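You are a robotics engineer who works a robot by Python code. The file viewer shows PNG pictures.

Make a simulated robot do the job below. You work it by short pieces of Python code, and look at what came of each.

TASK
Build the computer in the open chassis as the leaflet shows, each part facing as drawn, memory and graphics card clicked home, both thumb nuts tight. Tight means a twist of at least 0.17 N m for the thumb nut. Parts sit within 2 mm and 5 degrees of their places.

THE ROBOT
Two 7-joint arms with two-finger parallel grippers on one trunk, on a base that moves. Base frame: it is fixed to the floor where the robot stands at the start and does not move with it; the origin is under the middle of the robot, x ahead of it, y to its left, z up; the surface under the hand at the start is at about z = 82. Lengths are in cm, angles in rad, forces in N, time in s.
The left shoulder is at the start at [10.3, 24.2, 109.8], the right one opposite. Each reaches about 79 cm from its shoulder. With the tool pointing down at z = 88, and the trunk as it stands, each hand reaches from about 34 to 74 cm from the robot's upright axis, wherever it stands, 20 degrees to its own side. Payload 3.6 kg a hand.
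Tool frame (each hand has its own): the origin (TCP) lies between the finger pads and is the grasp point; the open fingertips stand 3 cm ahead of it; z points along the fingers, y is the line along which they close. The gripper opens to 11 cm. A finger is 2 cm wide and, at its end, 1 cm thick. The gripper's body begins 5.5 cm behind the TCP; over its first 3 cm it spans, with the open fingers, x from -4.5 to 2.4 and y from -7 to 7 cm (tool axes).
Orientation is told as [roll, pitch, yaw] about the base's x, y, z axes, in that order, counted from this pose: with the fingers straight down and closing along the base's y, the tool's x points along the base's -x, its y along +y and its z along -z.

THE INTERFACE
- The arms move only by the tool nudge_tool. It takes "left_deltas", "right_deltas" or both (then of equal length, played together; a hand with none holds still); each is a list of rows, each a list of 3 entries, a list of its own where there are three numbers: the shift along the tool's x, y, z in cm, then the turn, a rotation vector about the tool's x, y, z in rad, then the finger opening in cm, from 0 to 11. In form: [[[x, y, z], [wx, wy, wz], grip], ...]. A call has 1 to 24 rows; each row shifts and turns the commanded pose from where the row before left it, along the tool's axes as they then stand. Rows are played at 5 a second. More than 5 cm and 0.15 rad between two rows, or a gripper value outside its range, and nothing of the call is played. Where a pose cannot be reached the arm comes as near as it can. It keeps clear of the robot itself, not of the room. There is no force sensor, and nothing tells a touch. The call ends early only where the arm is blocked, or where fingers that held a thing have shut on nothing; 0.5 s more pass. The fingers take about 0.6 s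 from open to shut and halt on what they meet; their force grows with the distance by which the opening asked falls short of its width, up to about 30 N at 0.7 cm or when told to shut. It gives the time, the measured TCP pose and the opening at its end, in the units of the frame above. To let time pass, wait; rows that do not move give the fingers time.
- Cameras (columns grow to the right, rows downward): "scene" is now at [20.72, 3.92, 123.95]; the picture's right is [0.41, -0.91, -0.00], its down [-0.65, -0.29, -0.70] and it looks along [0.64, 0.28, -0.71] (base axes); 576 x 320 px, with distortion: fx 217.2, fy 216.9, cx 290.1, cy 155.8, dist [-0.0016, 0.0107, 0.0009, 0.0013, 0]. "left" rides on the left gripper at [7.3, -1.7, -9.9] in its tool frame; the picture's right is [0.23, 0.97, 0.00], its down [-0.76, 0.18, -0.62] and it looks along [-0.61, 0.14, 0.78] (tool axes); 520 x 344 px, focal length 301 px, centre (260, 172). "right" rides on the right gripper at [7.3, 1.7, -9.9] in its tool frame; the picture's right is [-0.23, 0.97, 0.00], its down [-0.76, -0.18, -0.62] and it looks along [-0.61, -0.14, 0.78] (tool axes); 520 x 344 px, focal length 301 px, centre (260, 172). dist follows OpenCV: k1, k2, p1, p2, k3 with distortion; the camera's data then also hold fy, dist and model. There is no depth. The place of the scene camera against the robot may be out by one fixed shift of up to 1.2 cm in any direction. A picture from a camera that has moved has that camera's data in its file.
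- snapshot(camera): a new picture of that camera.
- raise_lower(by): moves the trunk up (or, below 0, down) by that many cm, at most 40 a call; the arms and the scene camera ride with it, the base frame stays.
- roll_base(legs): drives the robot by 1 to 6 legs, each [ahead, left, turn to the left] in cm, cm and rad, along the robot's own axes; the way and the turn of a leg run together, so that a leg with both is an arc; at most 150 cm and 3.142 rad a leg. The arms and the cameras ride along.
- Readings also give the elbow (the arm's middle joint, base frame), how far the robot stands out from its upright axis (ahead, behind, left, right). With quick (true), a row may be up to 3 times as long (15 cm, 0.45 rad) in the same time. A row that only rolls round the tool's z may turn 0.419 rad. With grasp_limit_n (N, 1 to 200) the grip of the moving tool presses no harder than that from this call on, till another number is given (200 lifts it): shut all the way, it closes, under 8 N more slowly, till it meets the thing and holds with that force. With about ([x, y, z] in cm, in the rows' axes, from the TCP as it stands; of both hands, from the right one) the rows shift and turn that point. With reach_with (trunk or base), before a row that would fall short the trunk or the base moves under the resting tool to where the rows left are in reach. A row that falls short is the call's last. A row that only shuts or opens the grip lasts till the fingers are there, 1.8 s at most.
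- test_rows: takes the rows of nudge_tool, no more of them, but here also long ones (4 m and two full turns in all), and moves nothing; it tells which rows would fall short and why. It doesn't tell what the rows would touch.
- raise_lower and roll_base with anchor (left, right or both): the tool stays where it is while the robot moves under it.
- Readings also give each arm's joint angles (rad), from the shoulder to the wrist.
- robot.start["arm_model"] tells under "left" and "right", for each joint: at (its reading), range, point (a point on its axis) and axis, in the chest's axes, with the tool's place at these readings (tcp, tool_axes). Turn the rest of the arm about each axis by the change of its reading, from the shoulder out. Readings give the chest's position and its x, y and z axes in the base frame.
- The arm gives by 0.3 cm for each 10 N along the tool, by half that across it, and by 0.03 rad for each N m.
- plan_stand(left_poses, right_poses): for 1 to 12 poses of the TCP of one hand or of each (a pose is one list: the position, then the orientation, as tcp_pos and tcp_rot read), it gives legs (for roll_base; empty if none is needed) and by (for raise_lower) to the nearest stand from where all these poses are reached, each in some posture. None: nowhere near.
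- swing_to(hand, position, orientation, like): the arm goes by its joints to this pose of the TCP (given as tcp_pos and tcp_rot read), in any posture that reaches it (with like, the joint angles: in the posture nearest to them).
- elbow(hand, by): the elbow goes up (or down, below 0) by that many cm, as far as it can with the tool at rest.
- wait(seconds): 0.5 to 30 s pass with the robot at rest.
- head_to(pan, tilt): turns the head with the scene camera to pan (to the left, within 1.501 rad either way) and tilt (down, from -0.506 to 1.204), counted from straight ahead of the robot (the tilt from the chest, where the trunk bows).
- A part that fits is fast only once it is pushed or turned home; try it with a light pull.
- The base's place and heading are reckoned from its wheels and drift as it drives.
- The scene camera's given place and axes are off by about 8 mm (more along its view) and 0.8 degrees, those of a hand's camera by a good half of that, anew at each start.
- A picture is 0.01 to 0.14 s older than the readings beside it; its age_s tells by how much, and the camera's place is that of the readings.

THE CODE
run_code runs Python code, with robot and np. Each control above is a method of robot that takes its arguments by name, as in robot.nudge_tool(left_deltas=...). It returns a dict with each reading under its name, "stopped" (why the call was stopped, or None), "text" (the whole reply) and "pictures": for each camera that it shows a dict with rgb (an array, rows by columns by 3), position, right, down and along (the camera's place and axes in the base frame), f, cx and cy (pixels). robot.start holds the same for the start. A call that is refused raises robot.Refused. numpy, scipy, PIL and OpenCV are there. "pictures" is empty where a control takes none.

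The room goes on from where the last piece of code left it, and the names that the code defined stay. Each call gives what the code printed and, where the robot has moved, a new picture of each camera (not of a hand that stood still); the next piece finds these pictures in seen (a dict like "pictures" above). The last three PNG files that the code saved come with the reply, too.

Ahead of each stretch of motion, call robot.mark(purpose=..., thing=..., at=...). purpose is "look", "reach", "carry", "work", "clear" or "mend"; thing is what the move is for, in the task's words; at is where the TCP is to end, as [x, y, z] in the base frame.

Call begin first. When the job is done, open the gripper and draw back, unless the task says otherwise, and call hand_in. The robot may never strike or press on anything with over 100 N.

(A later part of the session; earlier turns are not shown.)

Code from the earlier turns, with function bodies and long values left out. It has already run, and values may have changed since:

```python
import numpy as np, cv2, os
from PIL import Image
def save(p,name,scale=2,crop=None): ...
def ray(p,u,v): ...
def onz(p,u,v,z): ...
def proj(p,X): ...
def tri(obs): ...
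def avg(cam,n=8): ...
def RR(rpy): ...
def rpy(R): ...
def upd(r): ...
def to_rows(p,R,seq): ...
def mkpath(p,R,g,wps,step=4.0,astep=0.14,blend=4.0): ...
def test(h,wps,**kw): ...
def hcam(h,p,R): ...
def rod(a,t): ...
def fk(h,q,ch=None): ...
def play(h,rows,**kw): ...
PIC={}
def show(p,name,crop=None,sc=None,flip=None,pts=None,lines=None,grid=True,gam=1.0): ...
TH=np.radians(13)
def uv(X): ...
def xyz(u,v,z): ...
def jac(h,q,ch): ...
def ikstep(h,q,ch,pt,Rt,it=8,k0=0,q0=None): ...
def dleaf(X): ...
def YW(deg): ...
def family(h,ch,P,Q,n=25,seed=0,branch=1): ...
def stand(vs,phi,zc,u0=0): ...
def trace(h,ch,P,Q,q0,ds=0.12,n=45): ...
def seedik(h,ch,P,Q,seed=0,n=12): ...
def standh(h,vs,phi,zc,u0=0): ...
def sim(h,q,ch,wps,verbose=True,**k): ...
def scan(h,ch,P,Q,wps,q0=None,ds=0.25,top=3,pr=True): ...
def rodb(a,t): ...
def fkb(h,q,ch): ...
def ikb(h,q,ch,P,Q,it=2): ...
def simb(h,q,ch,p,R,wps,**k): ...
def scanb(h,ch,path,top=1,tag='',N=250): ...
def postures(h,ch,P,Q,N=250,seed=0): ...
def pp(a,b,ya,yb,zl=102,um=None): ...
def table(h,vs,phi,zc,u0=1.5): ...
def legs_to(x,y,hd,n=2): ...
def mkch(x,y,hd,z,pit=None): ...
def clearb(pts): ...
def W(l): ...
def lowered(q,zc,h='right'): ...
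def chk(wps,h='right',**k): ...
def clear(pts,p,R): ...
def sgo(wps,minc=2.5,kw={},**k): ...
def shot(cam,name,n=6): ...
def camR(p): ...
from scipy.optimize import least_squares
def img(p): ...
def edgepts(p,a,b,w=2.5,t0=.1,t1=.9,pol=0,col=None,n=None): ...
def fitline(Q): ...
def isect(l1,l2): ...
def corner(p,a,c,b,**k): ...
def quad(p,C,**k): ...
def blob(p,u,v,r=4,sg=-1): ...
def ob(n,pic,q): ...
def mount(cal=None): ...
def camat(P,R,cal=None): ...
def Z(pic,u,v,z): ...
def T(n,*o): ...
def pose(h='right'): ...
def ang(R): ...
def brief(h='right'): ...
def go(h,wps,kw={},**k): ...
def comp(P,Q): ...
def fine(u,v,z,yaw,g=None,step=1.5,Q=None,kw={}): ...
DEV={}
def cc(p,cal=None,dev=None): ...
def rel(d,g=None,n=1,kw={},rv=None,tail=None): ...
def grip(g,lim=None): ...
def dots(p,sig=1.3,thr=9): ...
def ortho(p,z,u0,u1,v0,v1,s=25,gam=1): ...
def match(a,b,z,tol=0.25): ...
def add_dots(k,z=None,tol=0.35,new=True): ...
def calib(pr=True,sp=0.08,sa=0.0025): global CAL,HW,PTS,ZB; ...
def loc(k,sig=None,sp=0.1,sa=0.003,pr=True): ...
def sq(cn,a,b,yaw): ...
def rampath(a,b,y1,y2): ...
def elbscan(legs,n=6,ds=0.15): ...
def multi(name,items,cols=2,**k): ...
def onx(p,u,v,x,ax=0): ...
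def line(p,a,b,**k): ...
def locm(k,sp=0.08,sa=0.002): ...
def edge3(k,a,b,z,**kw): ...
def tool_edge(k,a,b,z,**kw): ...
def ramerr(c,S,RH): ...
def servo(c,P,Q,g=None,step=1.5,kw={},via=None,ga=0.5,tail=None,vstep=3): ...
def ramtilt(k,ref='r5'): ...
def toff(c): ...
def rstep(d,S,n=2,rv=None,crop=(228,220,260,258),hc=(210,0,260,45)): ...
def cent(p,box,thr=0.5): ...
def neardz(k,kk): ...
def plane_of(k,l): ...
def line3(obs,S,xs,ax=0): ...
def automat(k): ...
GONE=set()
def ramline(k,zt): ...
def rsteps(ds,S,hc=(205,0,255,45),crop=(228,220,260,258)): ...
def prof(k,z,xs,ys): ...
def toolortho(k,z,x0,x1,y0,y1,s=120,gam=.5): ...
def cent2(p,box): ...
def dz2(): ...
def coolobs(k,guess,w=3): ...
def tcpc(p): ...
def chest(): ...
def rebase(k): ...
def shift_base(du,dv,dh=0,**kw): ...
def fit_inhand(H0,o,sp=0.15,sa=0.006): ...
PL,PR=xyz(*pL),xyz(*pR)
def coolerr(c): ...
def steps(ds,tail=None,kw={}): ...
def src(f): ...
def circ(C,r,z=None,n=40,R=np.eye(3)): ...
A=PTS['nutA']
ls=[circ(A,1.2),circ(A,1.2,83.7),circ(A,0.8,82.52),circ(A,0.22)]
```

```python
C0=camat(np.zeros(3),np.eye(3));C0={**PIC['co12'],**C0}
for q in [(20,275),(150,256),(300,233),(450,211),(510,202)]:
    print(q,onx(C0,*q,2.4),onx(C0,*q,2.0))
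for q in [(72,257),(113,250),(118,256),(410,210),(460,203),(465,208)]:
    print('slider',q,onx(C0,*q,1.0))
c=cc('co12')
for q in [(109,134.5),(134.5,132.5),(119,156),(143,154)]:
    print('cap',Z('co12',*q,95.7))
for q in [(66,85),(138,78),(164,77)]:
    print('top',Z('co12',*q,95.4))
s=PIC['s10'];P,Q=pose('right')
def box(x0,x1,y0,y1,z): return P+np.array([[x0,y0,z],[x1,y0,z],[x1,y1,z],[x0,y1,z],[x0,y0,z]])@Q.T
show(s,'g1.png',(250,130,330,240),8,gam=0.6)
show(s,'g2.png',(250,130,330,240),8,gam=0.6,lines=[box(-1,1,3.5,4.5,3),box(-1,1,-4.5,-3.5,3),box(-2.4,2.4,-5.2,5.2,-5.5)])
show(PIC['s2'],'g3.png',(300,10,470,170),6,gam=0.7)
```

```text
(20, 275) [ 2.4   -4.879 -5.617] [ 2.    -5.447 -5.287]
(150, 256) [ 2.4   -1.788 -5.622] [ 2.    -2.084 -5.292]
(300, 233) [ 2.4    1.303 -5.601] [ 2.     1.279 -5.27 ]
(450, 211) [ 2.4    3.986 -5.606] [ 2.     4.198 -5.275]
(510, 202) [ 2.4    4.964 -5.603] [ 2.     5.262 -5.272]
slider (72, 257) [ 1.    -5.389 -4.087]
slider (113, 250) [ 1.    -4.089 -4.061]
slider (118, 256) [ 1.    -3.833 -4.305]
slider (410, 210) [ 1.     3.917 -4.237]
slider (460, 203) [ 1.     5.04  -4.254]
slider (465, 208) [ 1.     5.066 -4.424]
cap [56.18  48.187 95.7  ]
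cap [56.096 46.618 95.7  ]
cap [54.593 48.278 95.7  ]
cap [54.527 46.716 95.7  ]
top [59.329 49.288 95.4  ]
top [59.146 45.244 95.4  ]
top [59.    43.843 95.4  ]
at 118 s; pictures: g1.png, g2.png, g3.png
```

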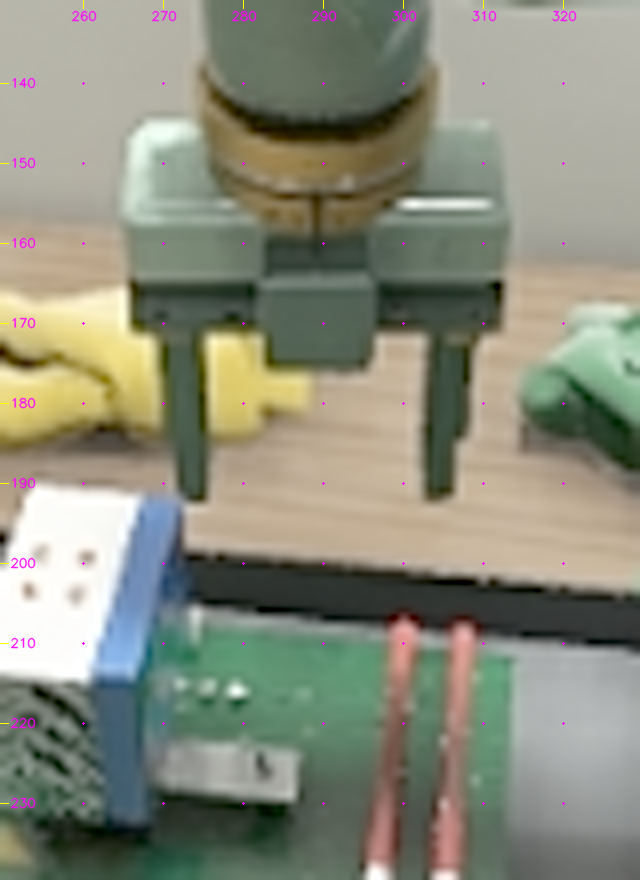

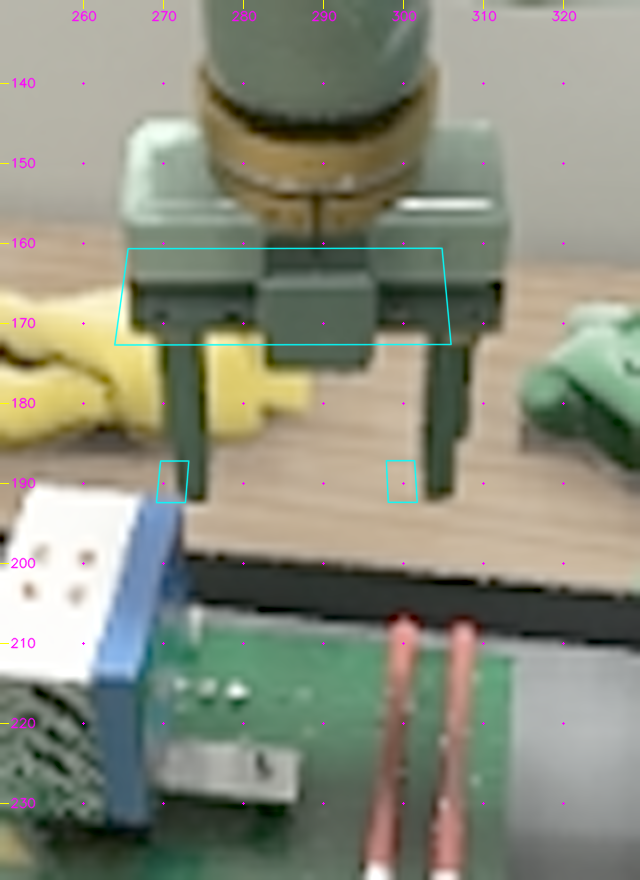

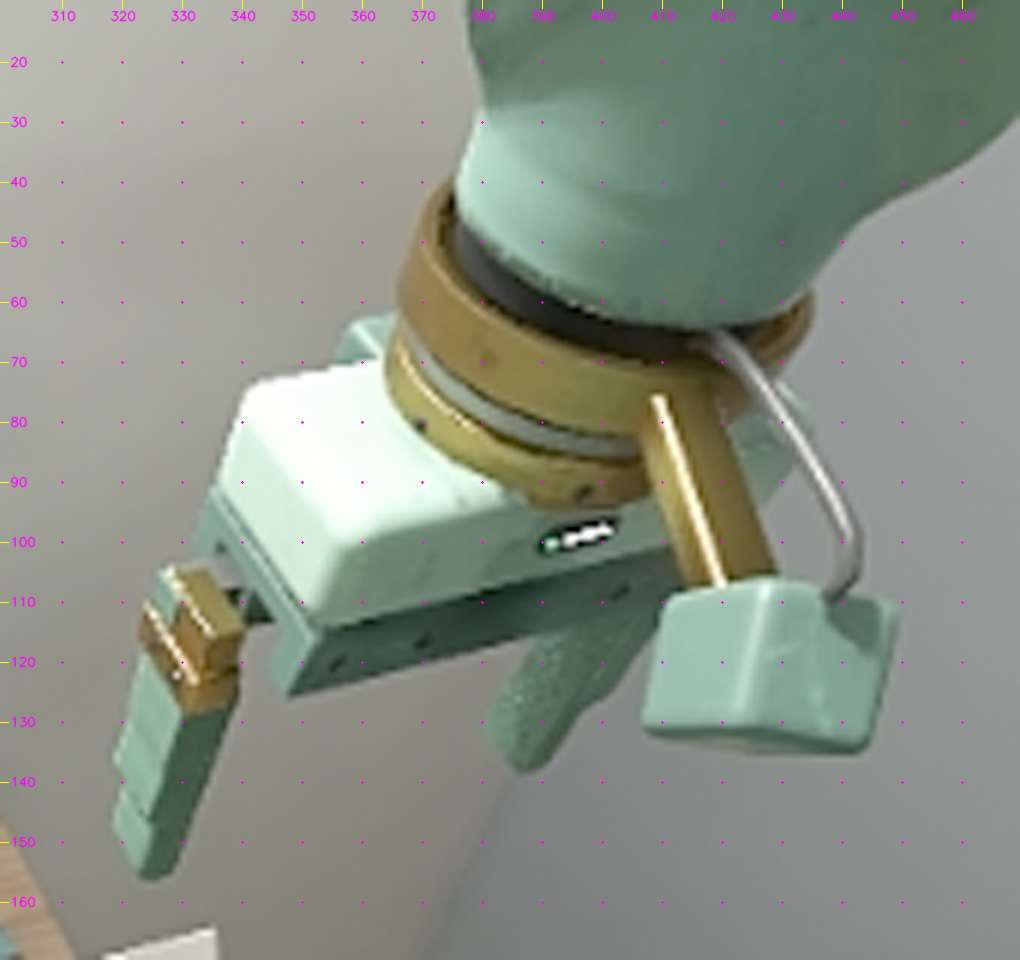

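```python
legs=[[(66,14,100,260),(68.97,5.05,92,280)],[(68.97,5.05,87.1,280)],[(68.97,5.05,93,280),(58,43,103,370),(55.46,53.0,103,385),(55.46,53.0,92,385)],[(55.46,53.0,91,230),(55.46,53.0,90.4,80)]]
elbscan(legs)
multi('g1.png',[('co11',(0,0,400,290),2),('co12',(50,60,200,200),5)],cols=2,gam=1.0)
```

```text
-5.1 | C6.0 M0.34 E0.0 D0.14 | C7.5 M0.92 E0.0 D0.04 | C7.5 M0.34 E0.0 D0.06 | C11.1 M0.00 E0.7 D0.10 [ 0.93  0.5  -0.9   1.27 -2.86  1.97  2.47]
 -4.0 | C7.1 M0.40 E0.0 D0.14 | C7.6 M0.92 E0.0 D0.04 | C7.6 M0.37 E0.0 D0.06 | C11.1 M0.00 E0.7 D0.10 [ 0.93  0.5  -0.9   1.27 -2.86  1.97  2.47]
 -3.0 | C8.1 M0.46 E0.0 D0.14 | C7.6 M0.93 E0.0 D0.05 | C7.6 M0.40 E0.0 D0.06 | C11.1 M0.00 E0.7 D0.10 [ 0.93  0.5  -0.9   1.27 -2.86  1.97  2.47]
 -2.0 | C9.1 M0.51 E0.0 D0.14 | C7.7 M0.89 E0.0 D0.05 | C7.7 M0.43 E0.0 D0.06 | C11.1 M0.00 E0.7 D0.10 [ 0.93  0.5  -0.9   1.27 -2.86  1.97  2.47]
 -1.0 | C9.5 M0.57 E0.0 D0.15 | C7.7 M0.78 E0.0 D0.06 | C7.7 M0.46 E0.0 D0.07 | C11.1 M0.00 E0.7 D0.10 [ 0.93  0.5  -0.9   1.27 -2.86  1.97  2.47]
  0.0 | C9.4 M0.61 E0.0 D0.15 | C7.8 M0.67 E0.0 D0.06 | C7.8 M0.49 E0.0 D0.07 | C11.1 M0.00 E0.7 D0.10 [ 0.93  0.5  -0.9   1.27 -2.86  1.97  2.47]
  1.0 | C9.2 M0.65 E0.0 D0.15 | C7.8 M0.55 E0.0 D0.07 | C7.8 M0.52 E0.0 D0.09 | C11.1 M0.00 E0.6 D0.10 [ 0.93  0.5  -0.9   1.27 -2.86  1.97  2.47]
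  2.0 | C9.1 M0.56 E0.0 D0.15 | C7.9 M0.43 E0.0 D0.08 | C7.9 M0.43 E0.0 D0.10 | C11.2 M0.12 E0.0 D0.10 [ 1.    0.54 -1.04  1.27 -2.74  1.88  2.56]
  3.0 | C8.9 M0.45 E0.0 D0.15 | C8.0 M0.31 E0.0 D0.10 | C8.0 M0.31 E0.0 D0.12 | C11.6 M0.29 E0.0 D0.10 [ 1.09  0.57 -1.21  1.27 -2.57  1.77  2.66]
  4.0 | C8.7 M0.34 E0.0 D0.16 | C8.1 M0.18 E0.0 D0.11 | C8.1 M0.18 E0.0 D0.14 | C12.7 M0.25 E0.0 D0.10 [ 1.2   0.6  -1.4   1.27 -2.4   1.65  2.75]
  5.0 | C8.4 M0.23 E0.0 D0.16 | C8.3 M0.03 E0.0 D0.14 | C8.2 M0.03 E0.0 D0.17 | C14.3 M0.16 E0.0 D0.10 [ 1.32  0.61 -1.62  1.27 -2.2   1.51  2.84]
at 118 s; pictures: g1.png
```

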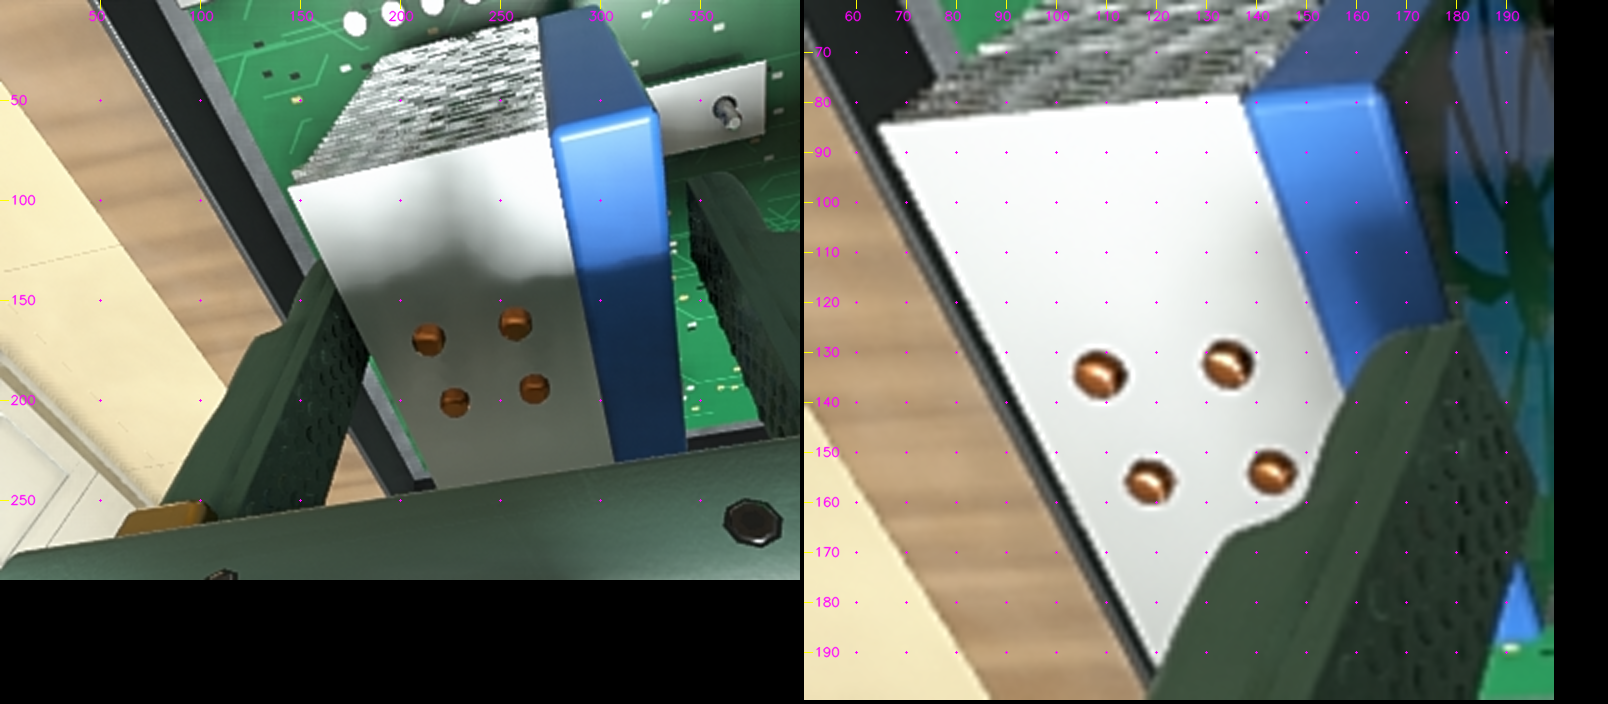

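```python
a,b=PIC['co11'],PIC['co12']
ca=corner(a,(272,67),(144,93),(160,128));cb=corner(b,(136,78),(64.5,84.5),(118,190))
print(ca,cb)
T('top',('co11',*ca),('co12',*cb))
for qa,qb in zip([(214,170),(257.5,162),(227,201),(267,194)],[(109,134.5),(134.5,132.5),(119,156),(143,154)]):
    T('cap',('co11',*qa),('co12',*qb))
print(uv(cc('co11')['Pt']),uv(cc('co12')['Pt']))
multi('g1.png',[('co11',(195,145,285,220),8),('co12',(95,120,155,170),12)],cols=2,gam=0.7,lines=[circ(xyz(u,v,z),0.25) for u,v in[(56.1,48.28),(56.0,46.68)] for z in (95.4,95.7)])
```

```text
[142.959  93.691] [63.963 84.506]
top [59.369 49.362 95.432] [[-0.1, -0.4], [0.1, 0.2]]
cap [56.046 48.351 95.475] [[0.1, -0.4], [-0.1, 0.2]]
cap [55.99  46.727 95.524] [[0.1, -0.3], [-0.1, 0.2]]
cap [54.454 48.426 95.495] [[0.1, -0.2], [-0.1, 0.1]]
cap [54.43  46.803 95.556] [[0.0, -0.1], [-0.0, 0.1]]
[55.207 46.821 94.703] [ 57.251  38.855 101.799]
at 118 s; pictures: g1.png
```

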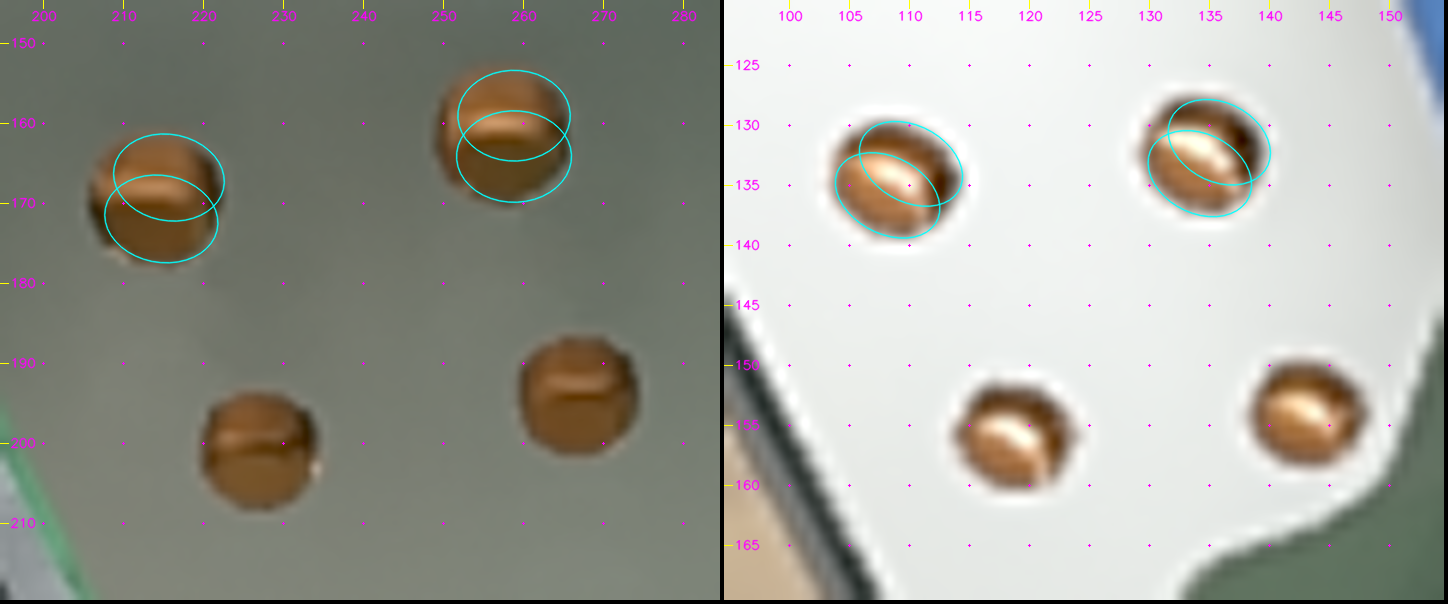

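```python
robot.mark(purpose='reach',thing='thumb nut',at=[float(x) for x in xyz(68.97,5.05,87.2)])
sgo(W([(66,13,99.5,262,4.2),(68.97,5.05,95,280,4.2),(68.97,5.05,90.0,280,4.2,2.5)]),step=4.5)
shot('right','t1');c=cc('t1');print(uv(c['Pt']),ang(c['Qt']))
show(c,'g1.png',sc=2,lines=[circ(PTS[n],1.2) for n in('nutA','nutB')])
```

```text
rows 14 clear 8.7 lim 0.64 err 0.00 dq 0.24 q [ 1.239  1.6   -1.841  1.312 -1.644  1.077 -1.566] elb [ 46.902  -2.965 125.927]
uv [69.131  5.041 90.055] rpy [  0.1   -0.06 -80.14] w 4.13 off [ 0.161 -0.009  0.055] [-0.04 -0.11 -0.14] q [ 1.13  1.6  -1.73  1.3  -1.63  1.08 -1.57] t 121.7 
[69.131  5.041 90.055] [  0.102  -0.059 -80.139]
at 122 s; pictures: scene, right, g1.png
```

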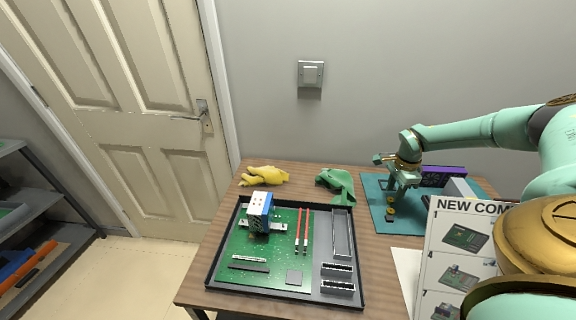

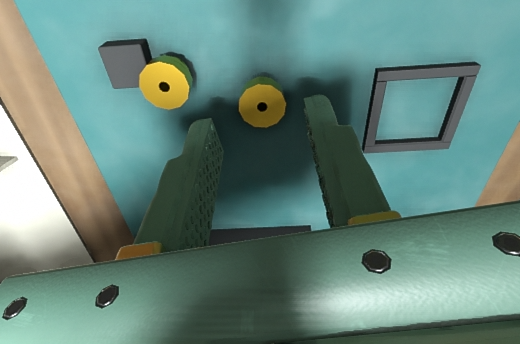

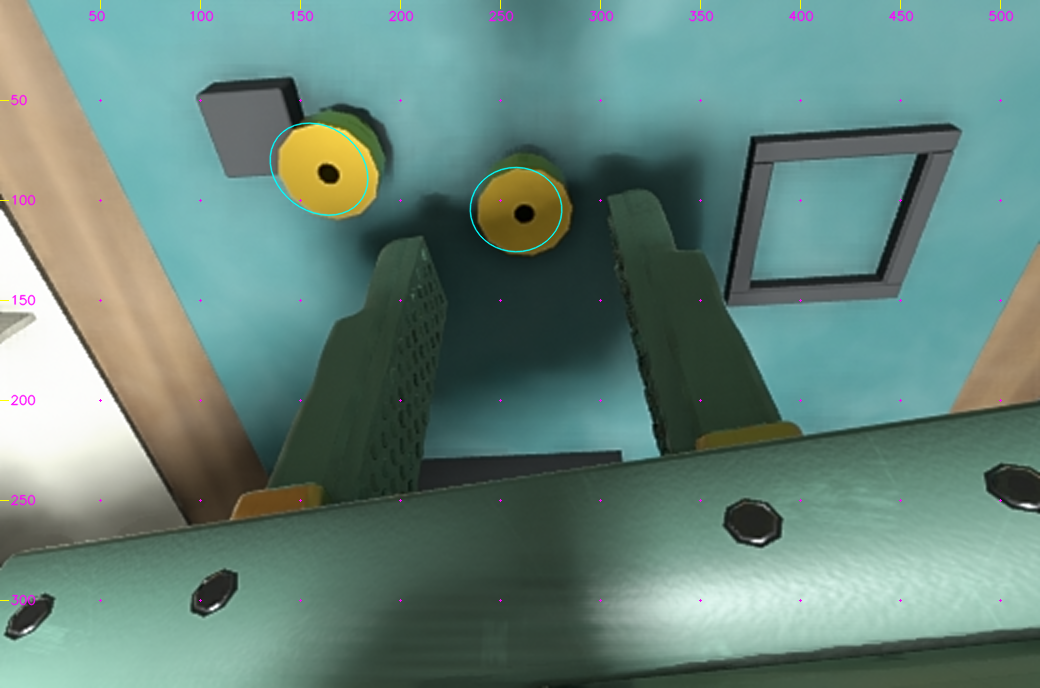

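```python
from scipy.ndimage import map_coordinates
def nutfit(c,C,R=np.eye(3),r0=1.22,col=(1,-0.3,-0.7),w=0.3,angs=None,pr=True):
    """edge of the nut's top face on the plane through C (axes R); returns centre, apothem, phase"""
    im=c['rgbf']@np.array(col);A=np.radians(np.arange(0,360,3.)) if angs is None else np.radians(angs);rs=np.arange(r0-w,r0+w,0.005);E=[]
    for a in A:
        X=C+np.outer(rs,R@[np.cos(a),np.sin(a),0]);q=proj(c,X);v=map_coordinates(im,[q[:,1],q[:,0]],order=3,mode='nearest')
        g=-np.gradient(v);i=np.argmax(g);E.append(rs[i]*np.array([np.cos(a),np.sin(a)]))
    E=np.array(E);best=None
    for ph in np.radians([0,10,20]):
        def res(x):
            d=E-x[:2];a=np.arctan2(d[:,1],d[:,0])-x[3];a=(a+np.pi/12)%(np.pi/6)-np.pi/12
            return np.hypot(*d.T)*np.cos(a)-x[2]
        s=least_squares(res,[0,0,1.2,ph],loss='soft_l1',f_scale=0.015)
        if best is None or s.cost<best.cost:best=s
    x=best.x;Cn=C+R@[x[0],x[1],0]
    if pr: print('nut',np.round(x[:2],3),'apothem',round(x[2],3),'phase',round(np.degrees(x[3])%30,1),'rms',round(np.median(np.abs(best.fun)),4))
    return Cn,x[2],np.degrees(x[3])%30
Ruv=rod([0,0,1],TH)
p=PIC['t1'];ob('nutA','t1',blob(p,164,86.5,7));ob('nutB','t1',blob(p,262,106.5,7))
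c=locm('t1',sp=0.2,sa=0.002)
for n in('nutA','nutB'):
    Cn,ap,ph=nutfit(c,PTS[n],Ruv);print(uv(Cn),c['Qt'].T@(Cn-c['Pt']))
show(c,'g1.png',(130,40,310,140),7,lines=[circ(PTS[n],1.22,z) for n in('nutA','nutB') for z in(84.87,83.77)]+[circ(PTS[n],.8,82.55) for n in('nutA','nutB')],gam=0.7)
```

```text
t1 2 dev [-0.203  0.073 -0.008] [0.009 0.026 0.004] res [-0.  0. -0. -0.] 
  true [68.921  5.117 90.046] [  0.078  -0.046 -80.135]
nut [0.009 0.01 ] apothem 1.22 phase 11.0 rms 0.0031
[64.118  6.427 84.872] [ 2.118 -4.514  5.166]
nut [ 0.005 -0.001] apothem 1.226 phase 22.1 rms 0.0026
[68.978  5.045 84.874] [-0.077  0.037  5.173]
at 122 s; pictures: g1.png
```

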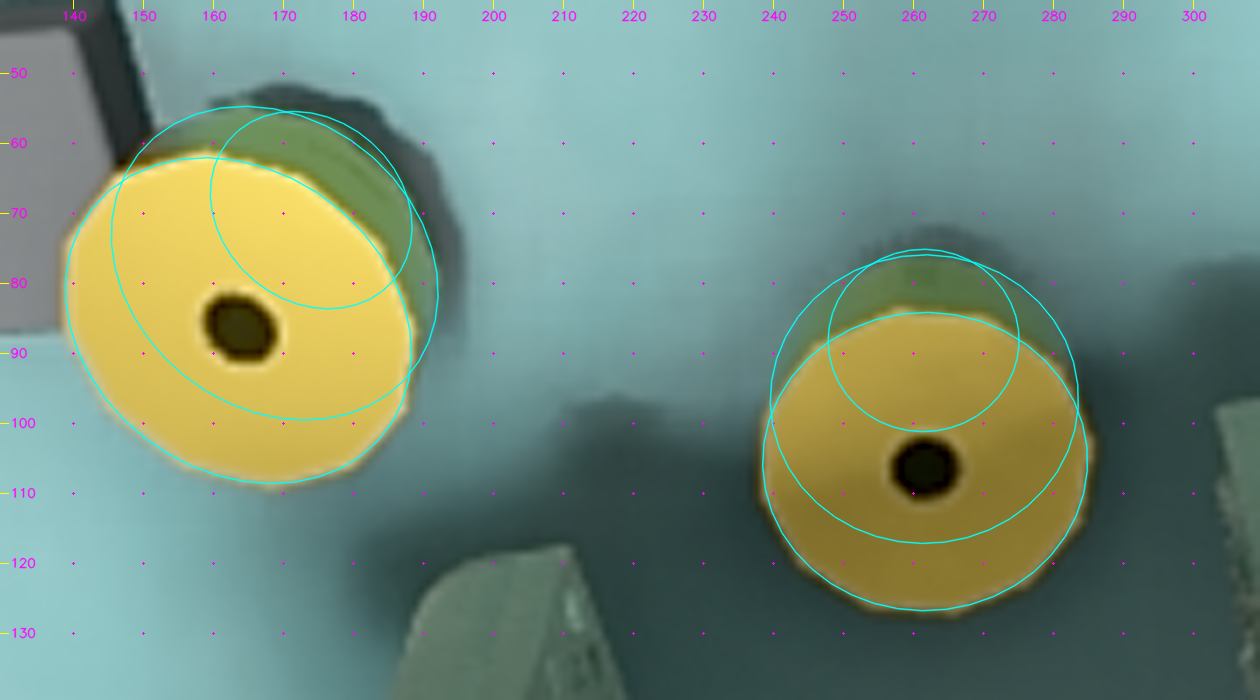

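```python
servo(c,xyz(68.978,5.045,87.27),YW(292.1),g=3.4,step=1.0)
shot('right','t2');p=PIC['t2'];c=cc('t2',dev=DEV['t1'])
for n in('nutA','nutB'): ob(n,'t2',blob(p,*proj(c,PTS[n])[0],9))
c=locm('t2',sp=0.2,sa=0.002)
Cn,ap,ph=nutfit(c,PTS['nutB'],Ruv);print(uv(Cn),c['Qt'].T@(Cn-c['Pt']))
show(c,'g1.png',(100,40,360,200),5,lines=[circ(PTS[n],1.22,z) for n in('nutA','nutB') for z in(84.87,)],gam=0.7)
```

```text
uv [69.232  5.125 87.226] rpy [ -0.17   0.07 -68.03] w 3.46 off [0.205 0.147 0.002] [-0.01  0.14 -0.2 ] q [ 1.08  1.52 -1.77  1.22 -1.54  1.   -1.8 ] t 122.8 
t2 2 dev [-0.185  0.041 -0.061] [ 0.004  0.018 -0.   ] res [ 0.  0. -0. -0.] 
  true [69.042  5.167 87.165] [ -0.186   0.085 -68.032]
nut [ 0.005 -0.011] apothem 1.223 phase 21.9 rms 0.0036
[68.977  5.035 84.874] [-0.102 -0.102  2.292]
at 123 s; pictures: scene, right, g1.png
```

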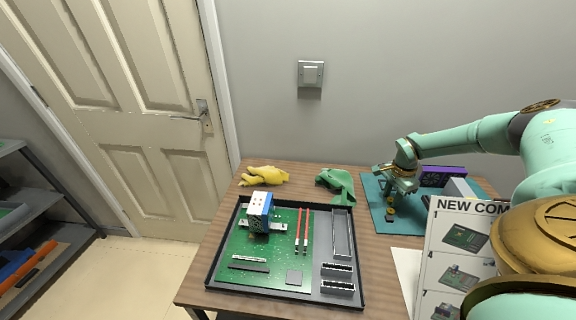

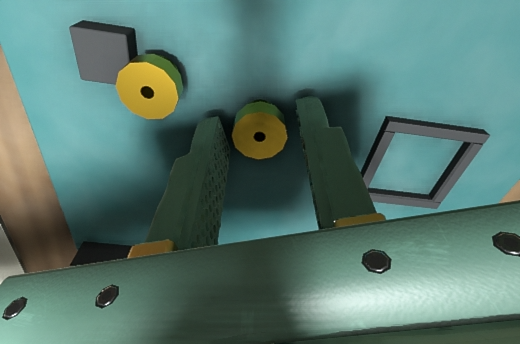

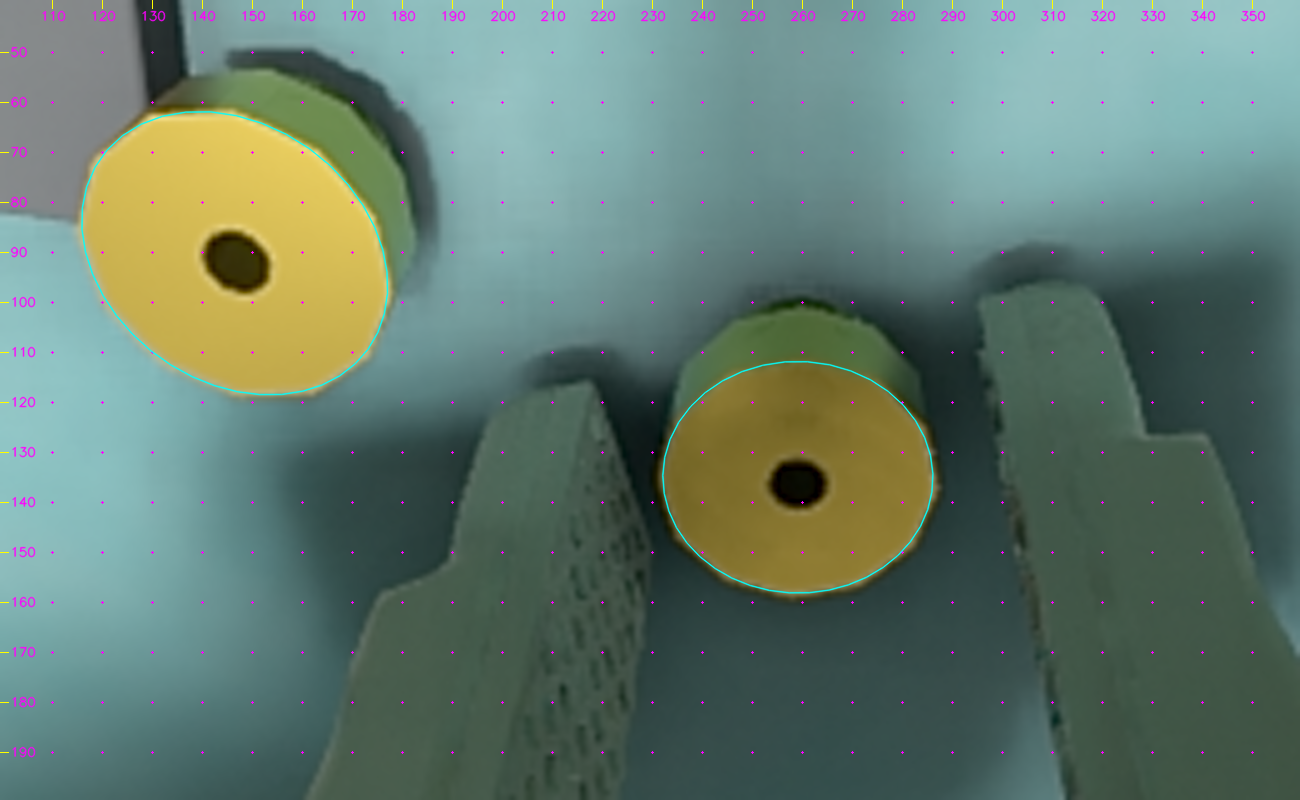

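```python
servo(c,xyz(68.977,5.035,87.2),None,g=2.9,step=1.0,tail=0,kw=dict(grasp_limit_n=22))
shot('right','t3');p=PIC['t3'];c=cc('t3',dev=DEV['t2'])
ob('nutA','t3',blob(p,*proj(c,PTS['nutA'])[0],9))
c=locm('t3',sp=0.2,sa=0.002)
def toolcam(k): return {**PIC[k],**camat(np.zeros(3),np.eye(3))}
Cn,ap,ph=nutfit(toolcam('t3'),np.array([0,0,2.32]));print(Cn)
show(c,'g1.png',(100,40,360,200),5,gam=0.7)
```

```text
uv [69.124  4.85  87.23 ] rpy [ -0.27  -0.02 -68.01] w 2.4 off [ 0.162  0.004 -0.029] [-0.13  0.21 -0.18] q [ 1.08  1.53 -1.77  1.22 -1.54  1.   -1.81] t 123.6 
t3 1 dev [-0.138  0.149 -0.027] [ 0.015  0.013 -0.003] res [-0. -0.] 
  true [68.983  5.003 87.203] [ -0.281   0.003 -68.016]
nut [ 0.064 -0.017] apothem 1.215 phase 1.0 rms 0.006
[ 0.064 -0.017  2.32 ]
at 124 s; pictures: scene, right, g1.png
```

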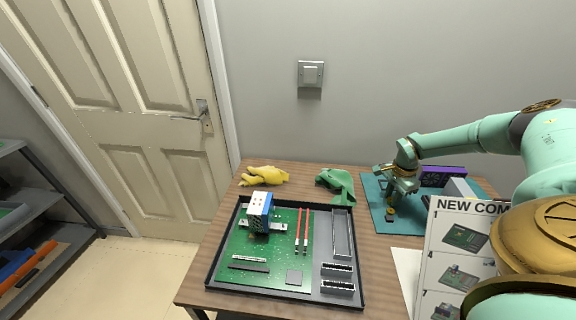

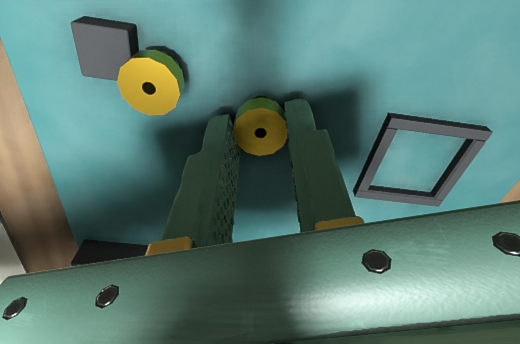

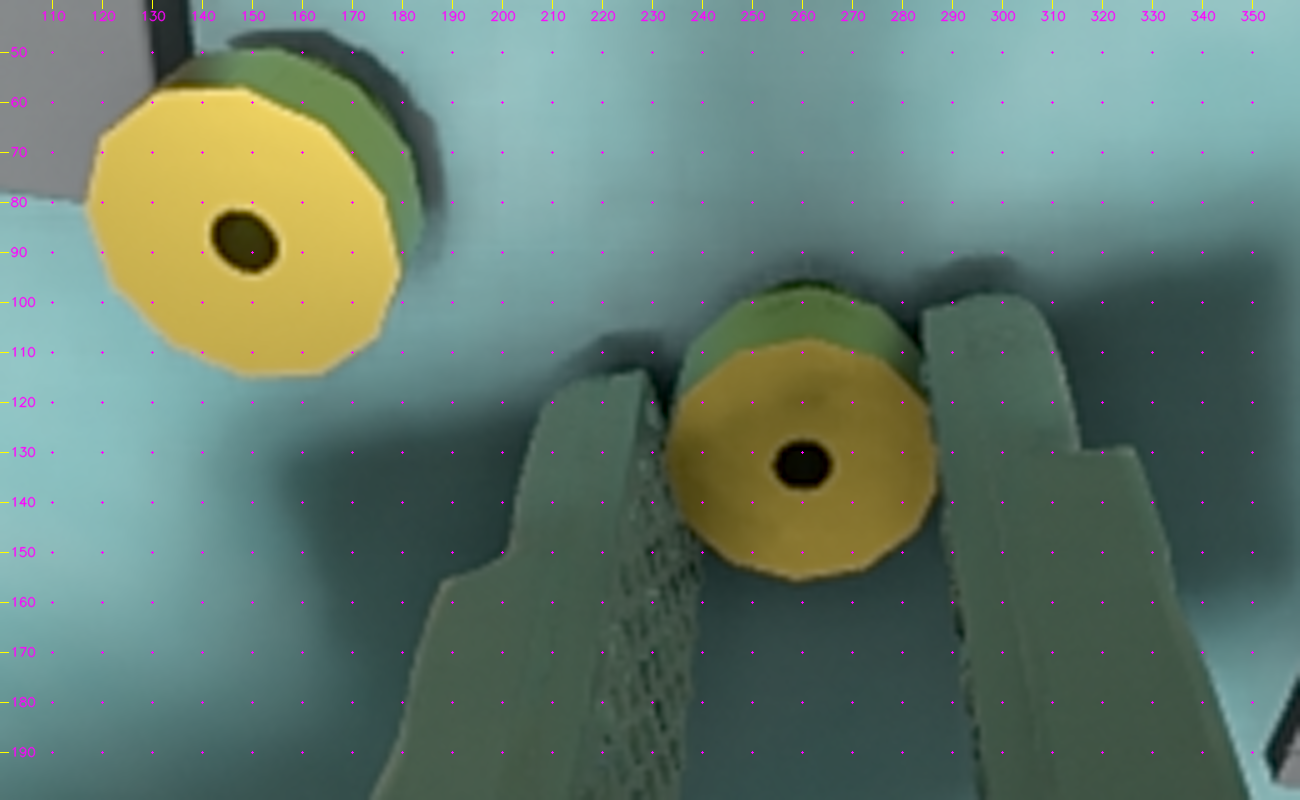

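```python
GONE.add('nutB') if isinstance(GONE,set) else GONE.append('nutB')
robot.mark(purpose='carry',thing='thumb nut',at=[float(x) for x in xyz(55.46,53.02,91.0)])
sgo(W([(68.96,4.85,94,296,None,3),(58.5,44,102.5,372),(55.5,53.05,102,385),(55.5,53.05,94.1,385,None,2.5)]),step=4.5)
shot('right','t4');c=loc('t4',sp=0.2);toff(c)
Cn,ap,ph=nutfit(toolcam('t4'),np.array([0,0,2.32]));print(Cn)
show(c,'g1.png',sc=2,lines=[circ(PL,0.2,86.84),circ(PL,0.35,85.54)])
```

```text
rows 17 clear 8.9 lim 0.46 err 0.00 dq 0.13 q [ 1.353  0.639 -1.552  1.338 -2.257  1.629 -2.515] elb [ 52.071  25.053 119.606]
uv [55.442 53.317 94.068] rpy [ 0.2  -0.11 24.94] w 2.4 off [-0.058  0.267 -0.032] [ 0.23 -0.02 -0.06] q [ 1.36  0.64 -1.57  1.32 -2.24  1.61 -2.51] t 127.6 
t4 matched 0 of 2
  true [55.442 53.317 94.068] [ 0.203 -0.113 24.942]
   true-cmd [-0.071  0.264 -0.032] [ 0.232 -0.005 -0.057]
nut [ 0.082 -0.024] apothem 1.211 phase 0.8 rms 0.0065
[ 0.082 -0.024  2.32 ]
at 128 s; pictures: scene, right, g1.png
```

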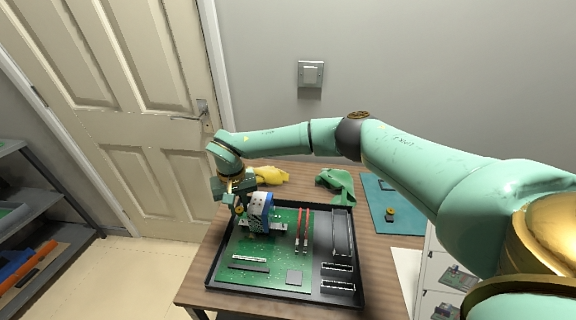

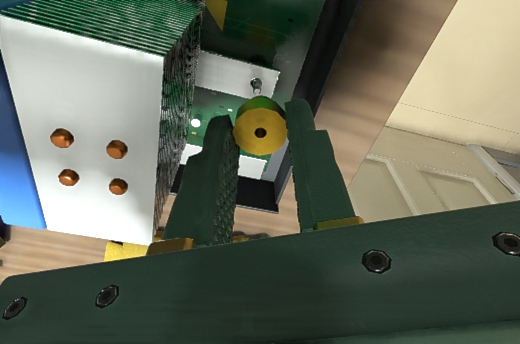

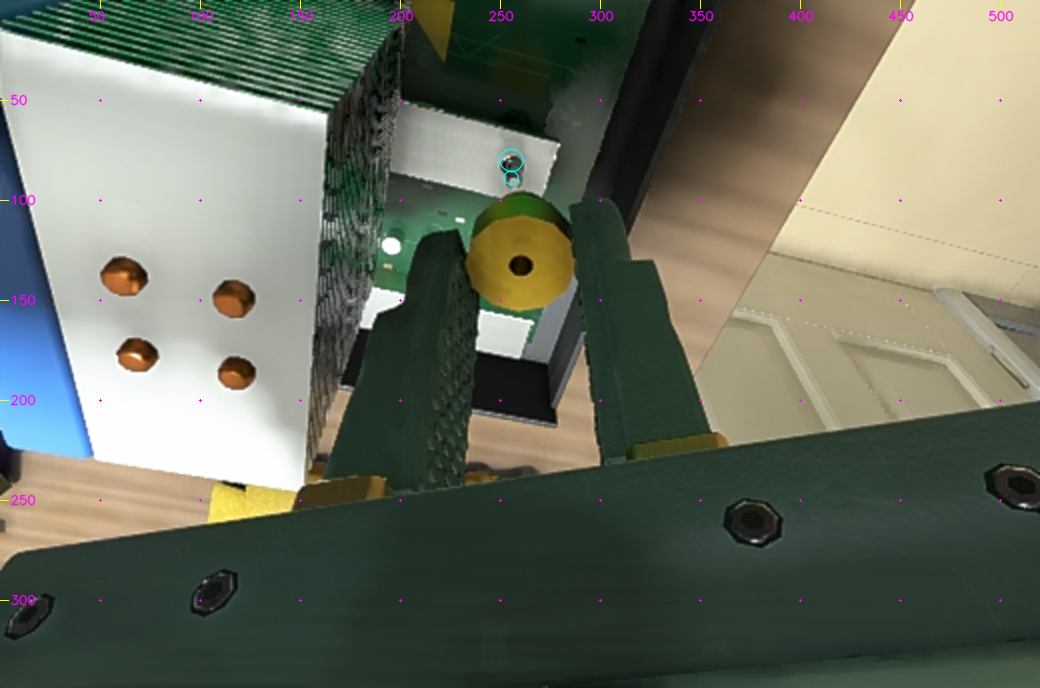

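```python
def hitbox(O,X,C,R,lo,hi):
    o=(O-C)@R;d=(X-O)@R;d=np.where(np.abs(d)<1e-9,1e-9,d)
    t0=(np.array(lo)-o)/d;t1=(np.array(hi)-o)/d;a=np.minimum(t0,t1).max(1);b=np.maximum(t0,t1).min(1)
    return (a<b)&(a<0.995)&(b>0.005)
def handboxes(c,held=None,m=0.15):
    w=c['w']/2;P,Q=c['Pt'],c['Qt']
    B=[(P,Q,[-1-m,w-m,-6],[1+m,w+1.5+m,3+m]),(P,Q,[-1-m,-w-1.5-m,-6],[1+m,-w+m,3+m]),(P,Q,[-4.5,-9,-12],[2.4+m,9,-5.6+m])]
    if held is not None: B.append((P,Q,*held))
    return B
def esample(c,a,b,occ,w=4,col=None,sp=2.5,thr=6,pol=0):
    """edge points near the projected 3D segment a-b: (t, pixel)"""
    t=np.linspace(0.04,0.96,200);X=a+np.outer(t,b-a);ok=(X-c['position'])@c['along']>1
    q=proj(c,X);H,Wd=c['rgbf'].shape[:2];ok&=(q[:,0]>w+2)&(q[:,0]<Wd-w-3)&(q[:,1]>w+2)&(q[:,1]<H-w-3)
    for B in occ: ok&=~hitbox(c['position'],X,*B)
    out=[];last=None;s=np.arange(-w,w+.01,0.1)
    if 'lin' not in PIC[c['name']]: PIC[c['name']]['lin']=[cv2.GaussianBlur(np.ascontiguousarray(c['rgbf'][...,i]),(0,0),0.6) for i in range(3)]
    im=PIC[c['name']]['lin']
    for i in np.where(ok)[0]:
        if last is not None and np.linalg.norm(q[i]-last)<sp: continue
        last=q[i];d=proj(c,X[i]+(b-a)*1e-3)[0]-q[i];d/=np.linalg.norm(d);n=np.array([-d[1],d[0]])
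        v=0
        for e in(-1,0,1):
            pts=q[i]+e*d+np.outer(s,n);v=v+np.array([cv2.remap(ch.astype(np.float32),pts[None,:,0].astype(np.float32),pts[None,:,1].astype(np.float32),cv2.INTER_CUBIC)[0] for ch in im])/3
        g=np.gradient(v,0.1,axis=1);g=np.linalg.norm(g,axis=0) if col is None else (np.array(col)@g)
        g=np.abs(g) if pol==0 else g*pol
        g=np.convolve(g,np.ones(7)/7,'same');j=np.argmax(g)
        if g[j]<thr or j<6 or j>len(s)-7: continue
        sl=slice(max(0,j-9),j+10);ww=np.maximum(g[sl]-0.5*g[j],0)
        out.append((t[i],*(q[i]+n*(ww@s[sl])/ww.sum())))
    return np.array(out).reshape(-1,3)
def eres(c,a,b,E):
    X=a+np.outer(E[:,0],b-a);q=proj(c,X);d=proj(c,X+(b-a)*1e-3)-q;d/=np.linalg.norm(d,axis=1)[:,None]
    return (E[:,1]-q[:,0])*-d[:,1]+(E[:,2]-q[:,1])*d[:,0]
def coolmodel(m):
    # m: u,v,yaw,hx,yl,yf,ztop,bx,by,zb
    C=xyz(m[0],m[1],0);R=rod([0,0,1],TH+np.radians(m[2]));hx,yl,yf,zt,bx,by,zb=m[3:];F=lambda *p:C+R@np.array(p)
    E=[(F(hx,yf,zt),F(hx,yl,zt)),(F(-hx,yf,zt),F(-hx,yl,zt)),(F(-hx,yl,zt),F(hx,yl,zt)),(F(-hx,yf,zt),F(hx,yf,zt))]
    for s in(1,-1): E+=[(F(bx,3*s,zb),F(bx,by*s,zb)),(F(-bx,3*s,zb),F(-bx,by*s,zb)),(F(-bx,by*s,zb),F(bx,by*s,zb))]
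    return E,[(C,R,[-hx+.02,-2.9,86],[hx-.02,yl-.02,zt-0.03])]
CM=np.array([55.2,46.8,-2.9,4.0,2.8,-1.4,95.43,1.1,7.4,85.54])
NUTBOX=([-1.4,-1.3,2.2],[1.4,1.3,3.6])
def drawE(c,obs,name,crop=None,sc=2,lines=None,gam=0.8):
    o=show(c,None,crop,sc,lines=lines,gam=gam).copy();x0,y0=(0,0) if crop is None else crop[:2]
    for E in obs:
        for e in E: cv2.circle(o,(int((e[1]-x0+.5)*sc),int((e[2]-y0+.5)*sc)),1,(255,0,0),-1)
    Image.fromarray(o).save(name)
E,occ=coolmodel(CM);EO={}
for i,k in enumerate(['co11','co12','t4']):
    c=cc(k);EO[k]=[esample(c,a,b,occ+handboxes(c,NUTBOX if k=='t4' else None),w=5) for a,b in E]
    print(k,[(len(o),round(np.median(eres(c,*e,o)),1)) if len(o) else 0 for e,o in zip(E,EO[k])])
    drawE(c,EO[k],f'g{i+1}.png',(0,0,420,280),3,lines=[np.array(e) for e in E])
```

```text
co11 [(47, np.float64(0.7)), 0, (50, np.float64(0.4)), (20, np.float64(-4.2)), (2, np.float64(-1.8)), 0, (2, np.float64(0.9)), (22, np.float64(0.4)), (18, np.float64(0.2)), (14, np.float64(-0.0))]
co12 [(25, np.float64(0.7)), 0, (39, np.float64(0.3)), (16, np.float64(-2.3)), 0, 0, 0, (19, np.float64(-0.3)), (18, np.float64(0.0)), (10, np.float64(0.3))]
t4 [(38, np.float64(3.4)), (6, np.float64(1.8)), (60, np.float64(-2.7)), (17, np.float64(-4.1)), (17, np.float64(1.8)), (26, np.float64(2.6)), (8, np.float64(-1.4)), 0, 0, 0]
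at 128 s; pictures: g1.png, g2.png, g3.png
```

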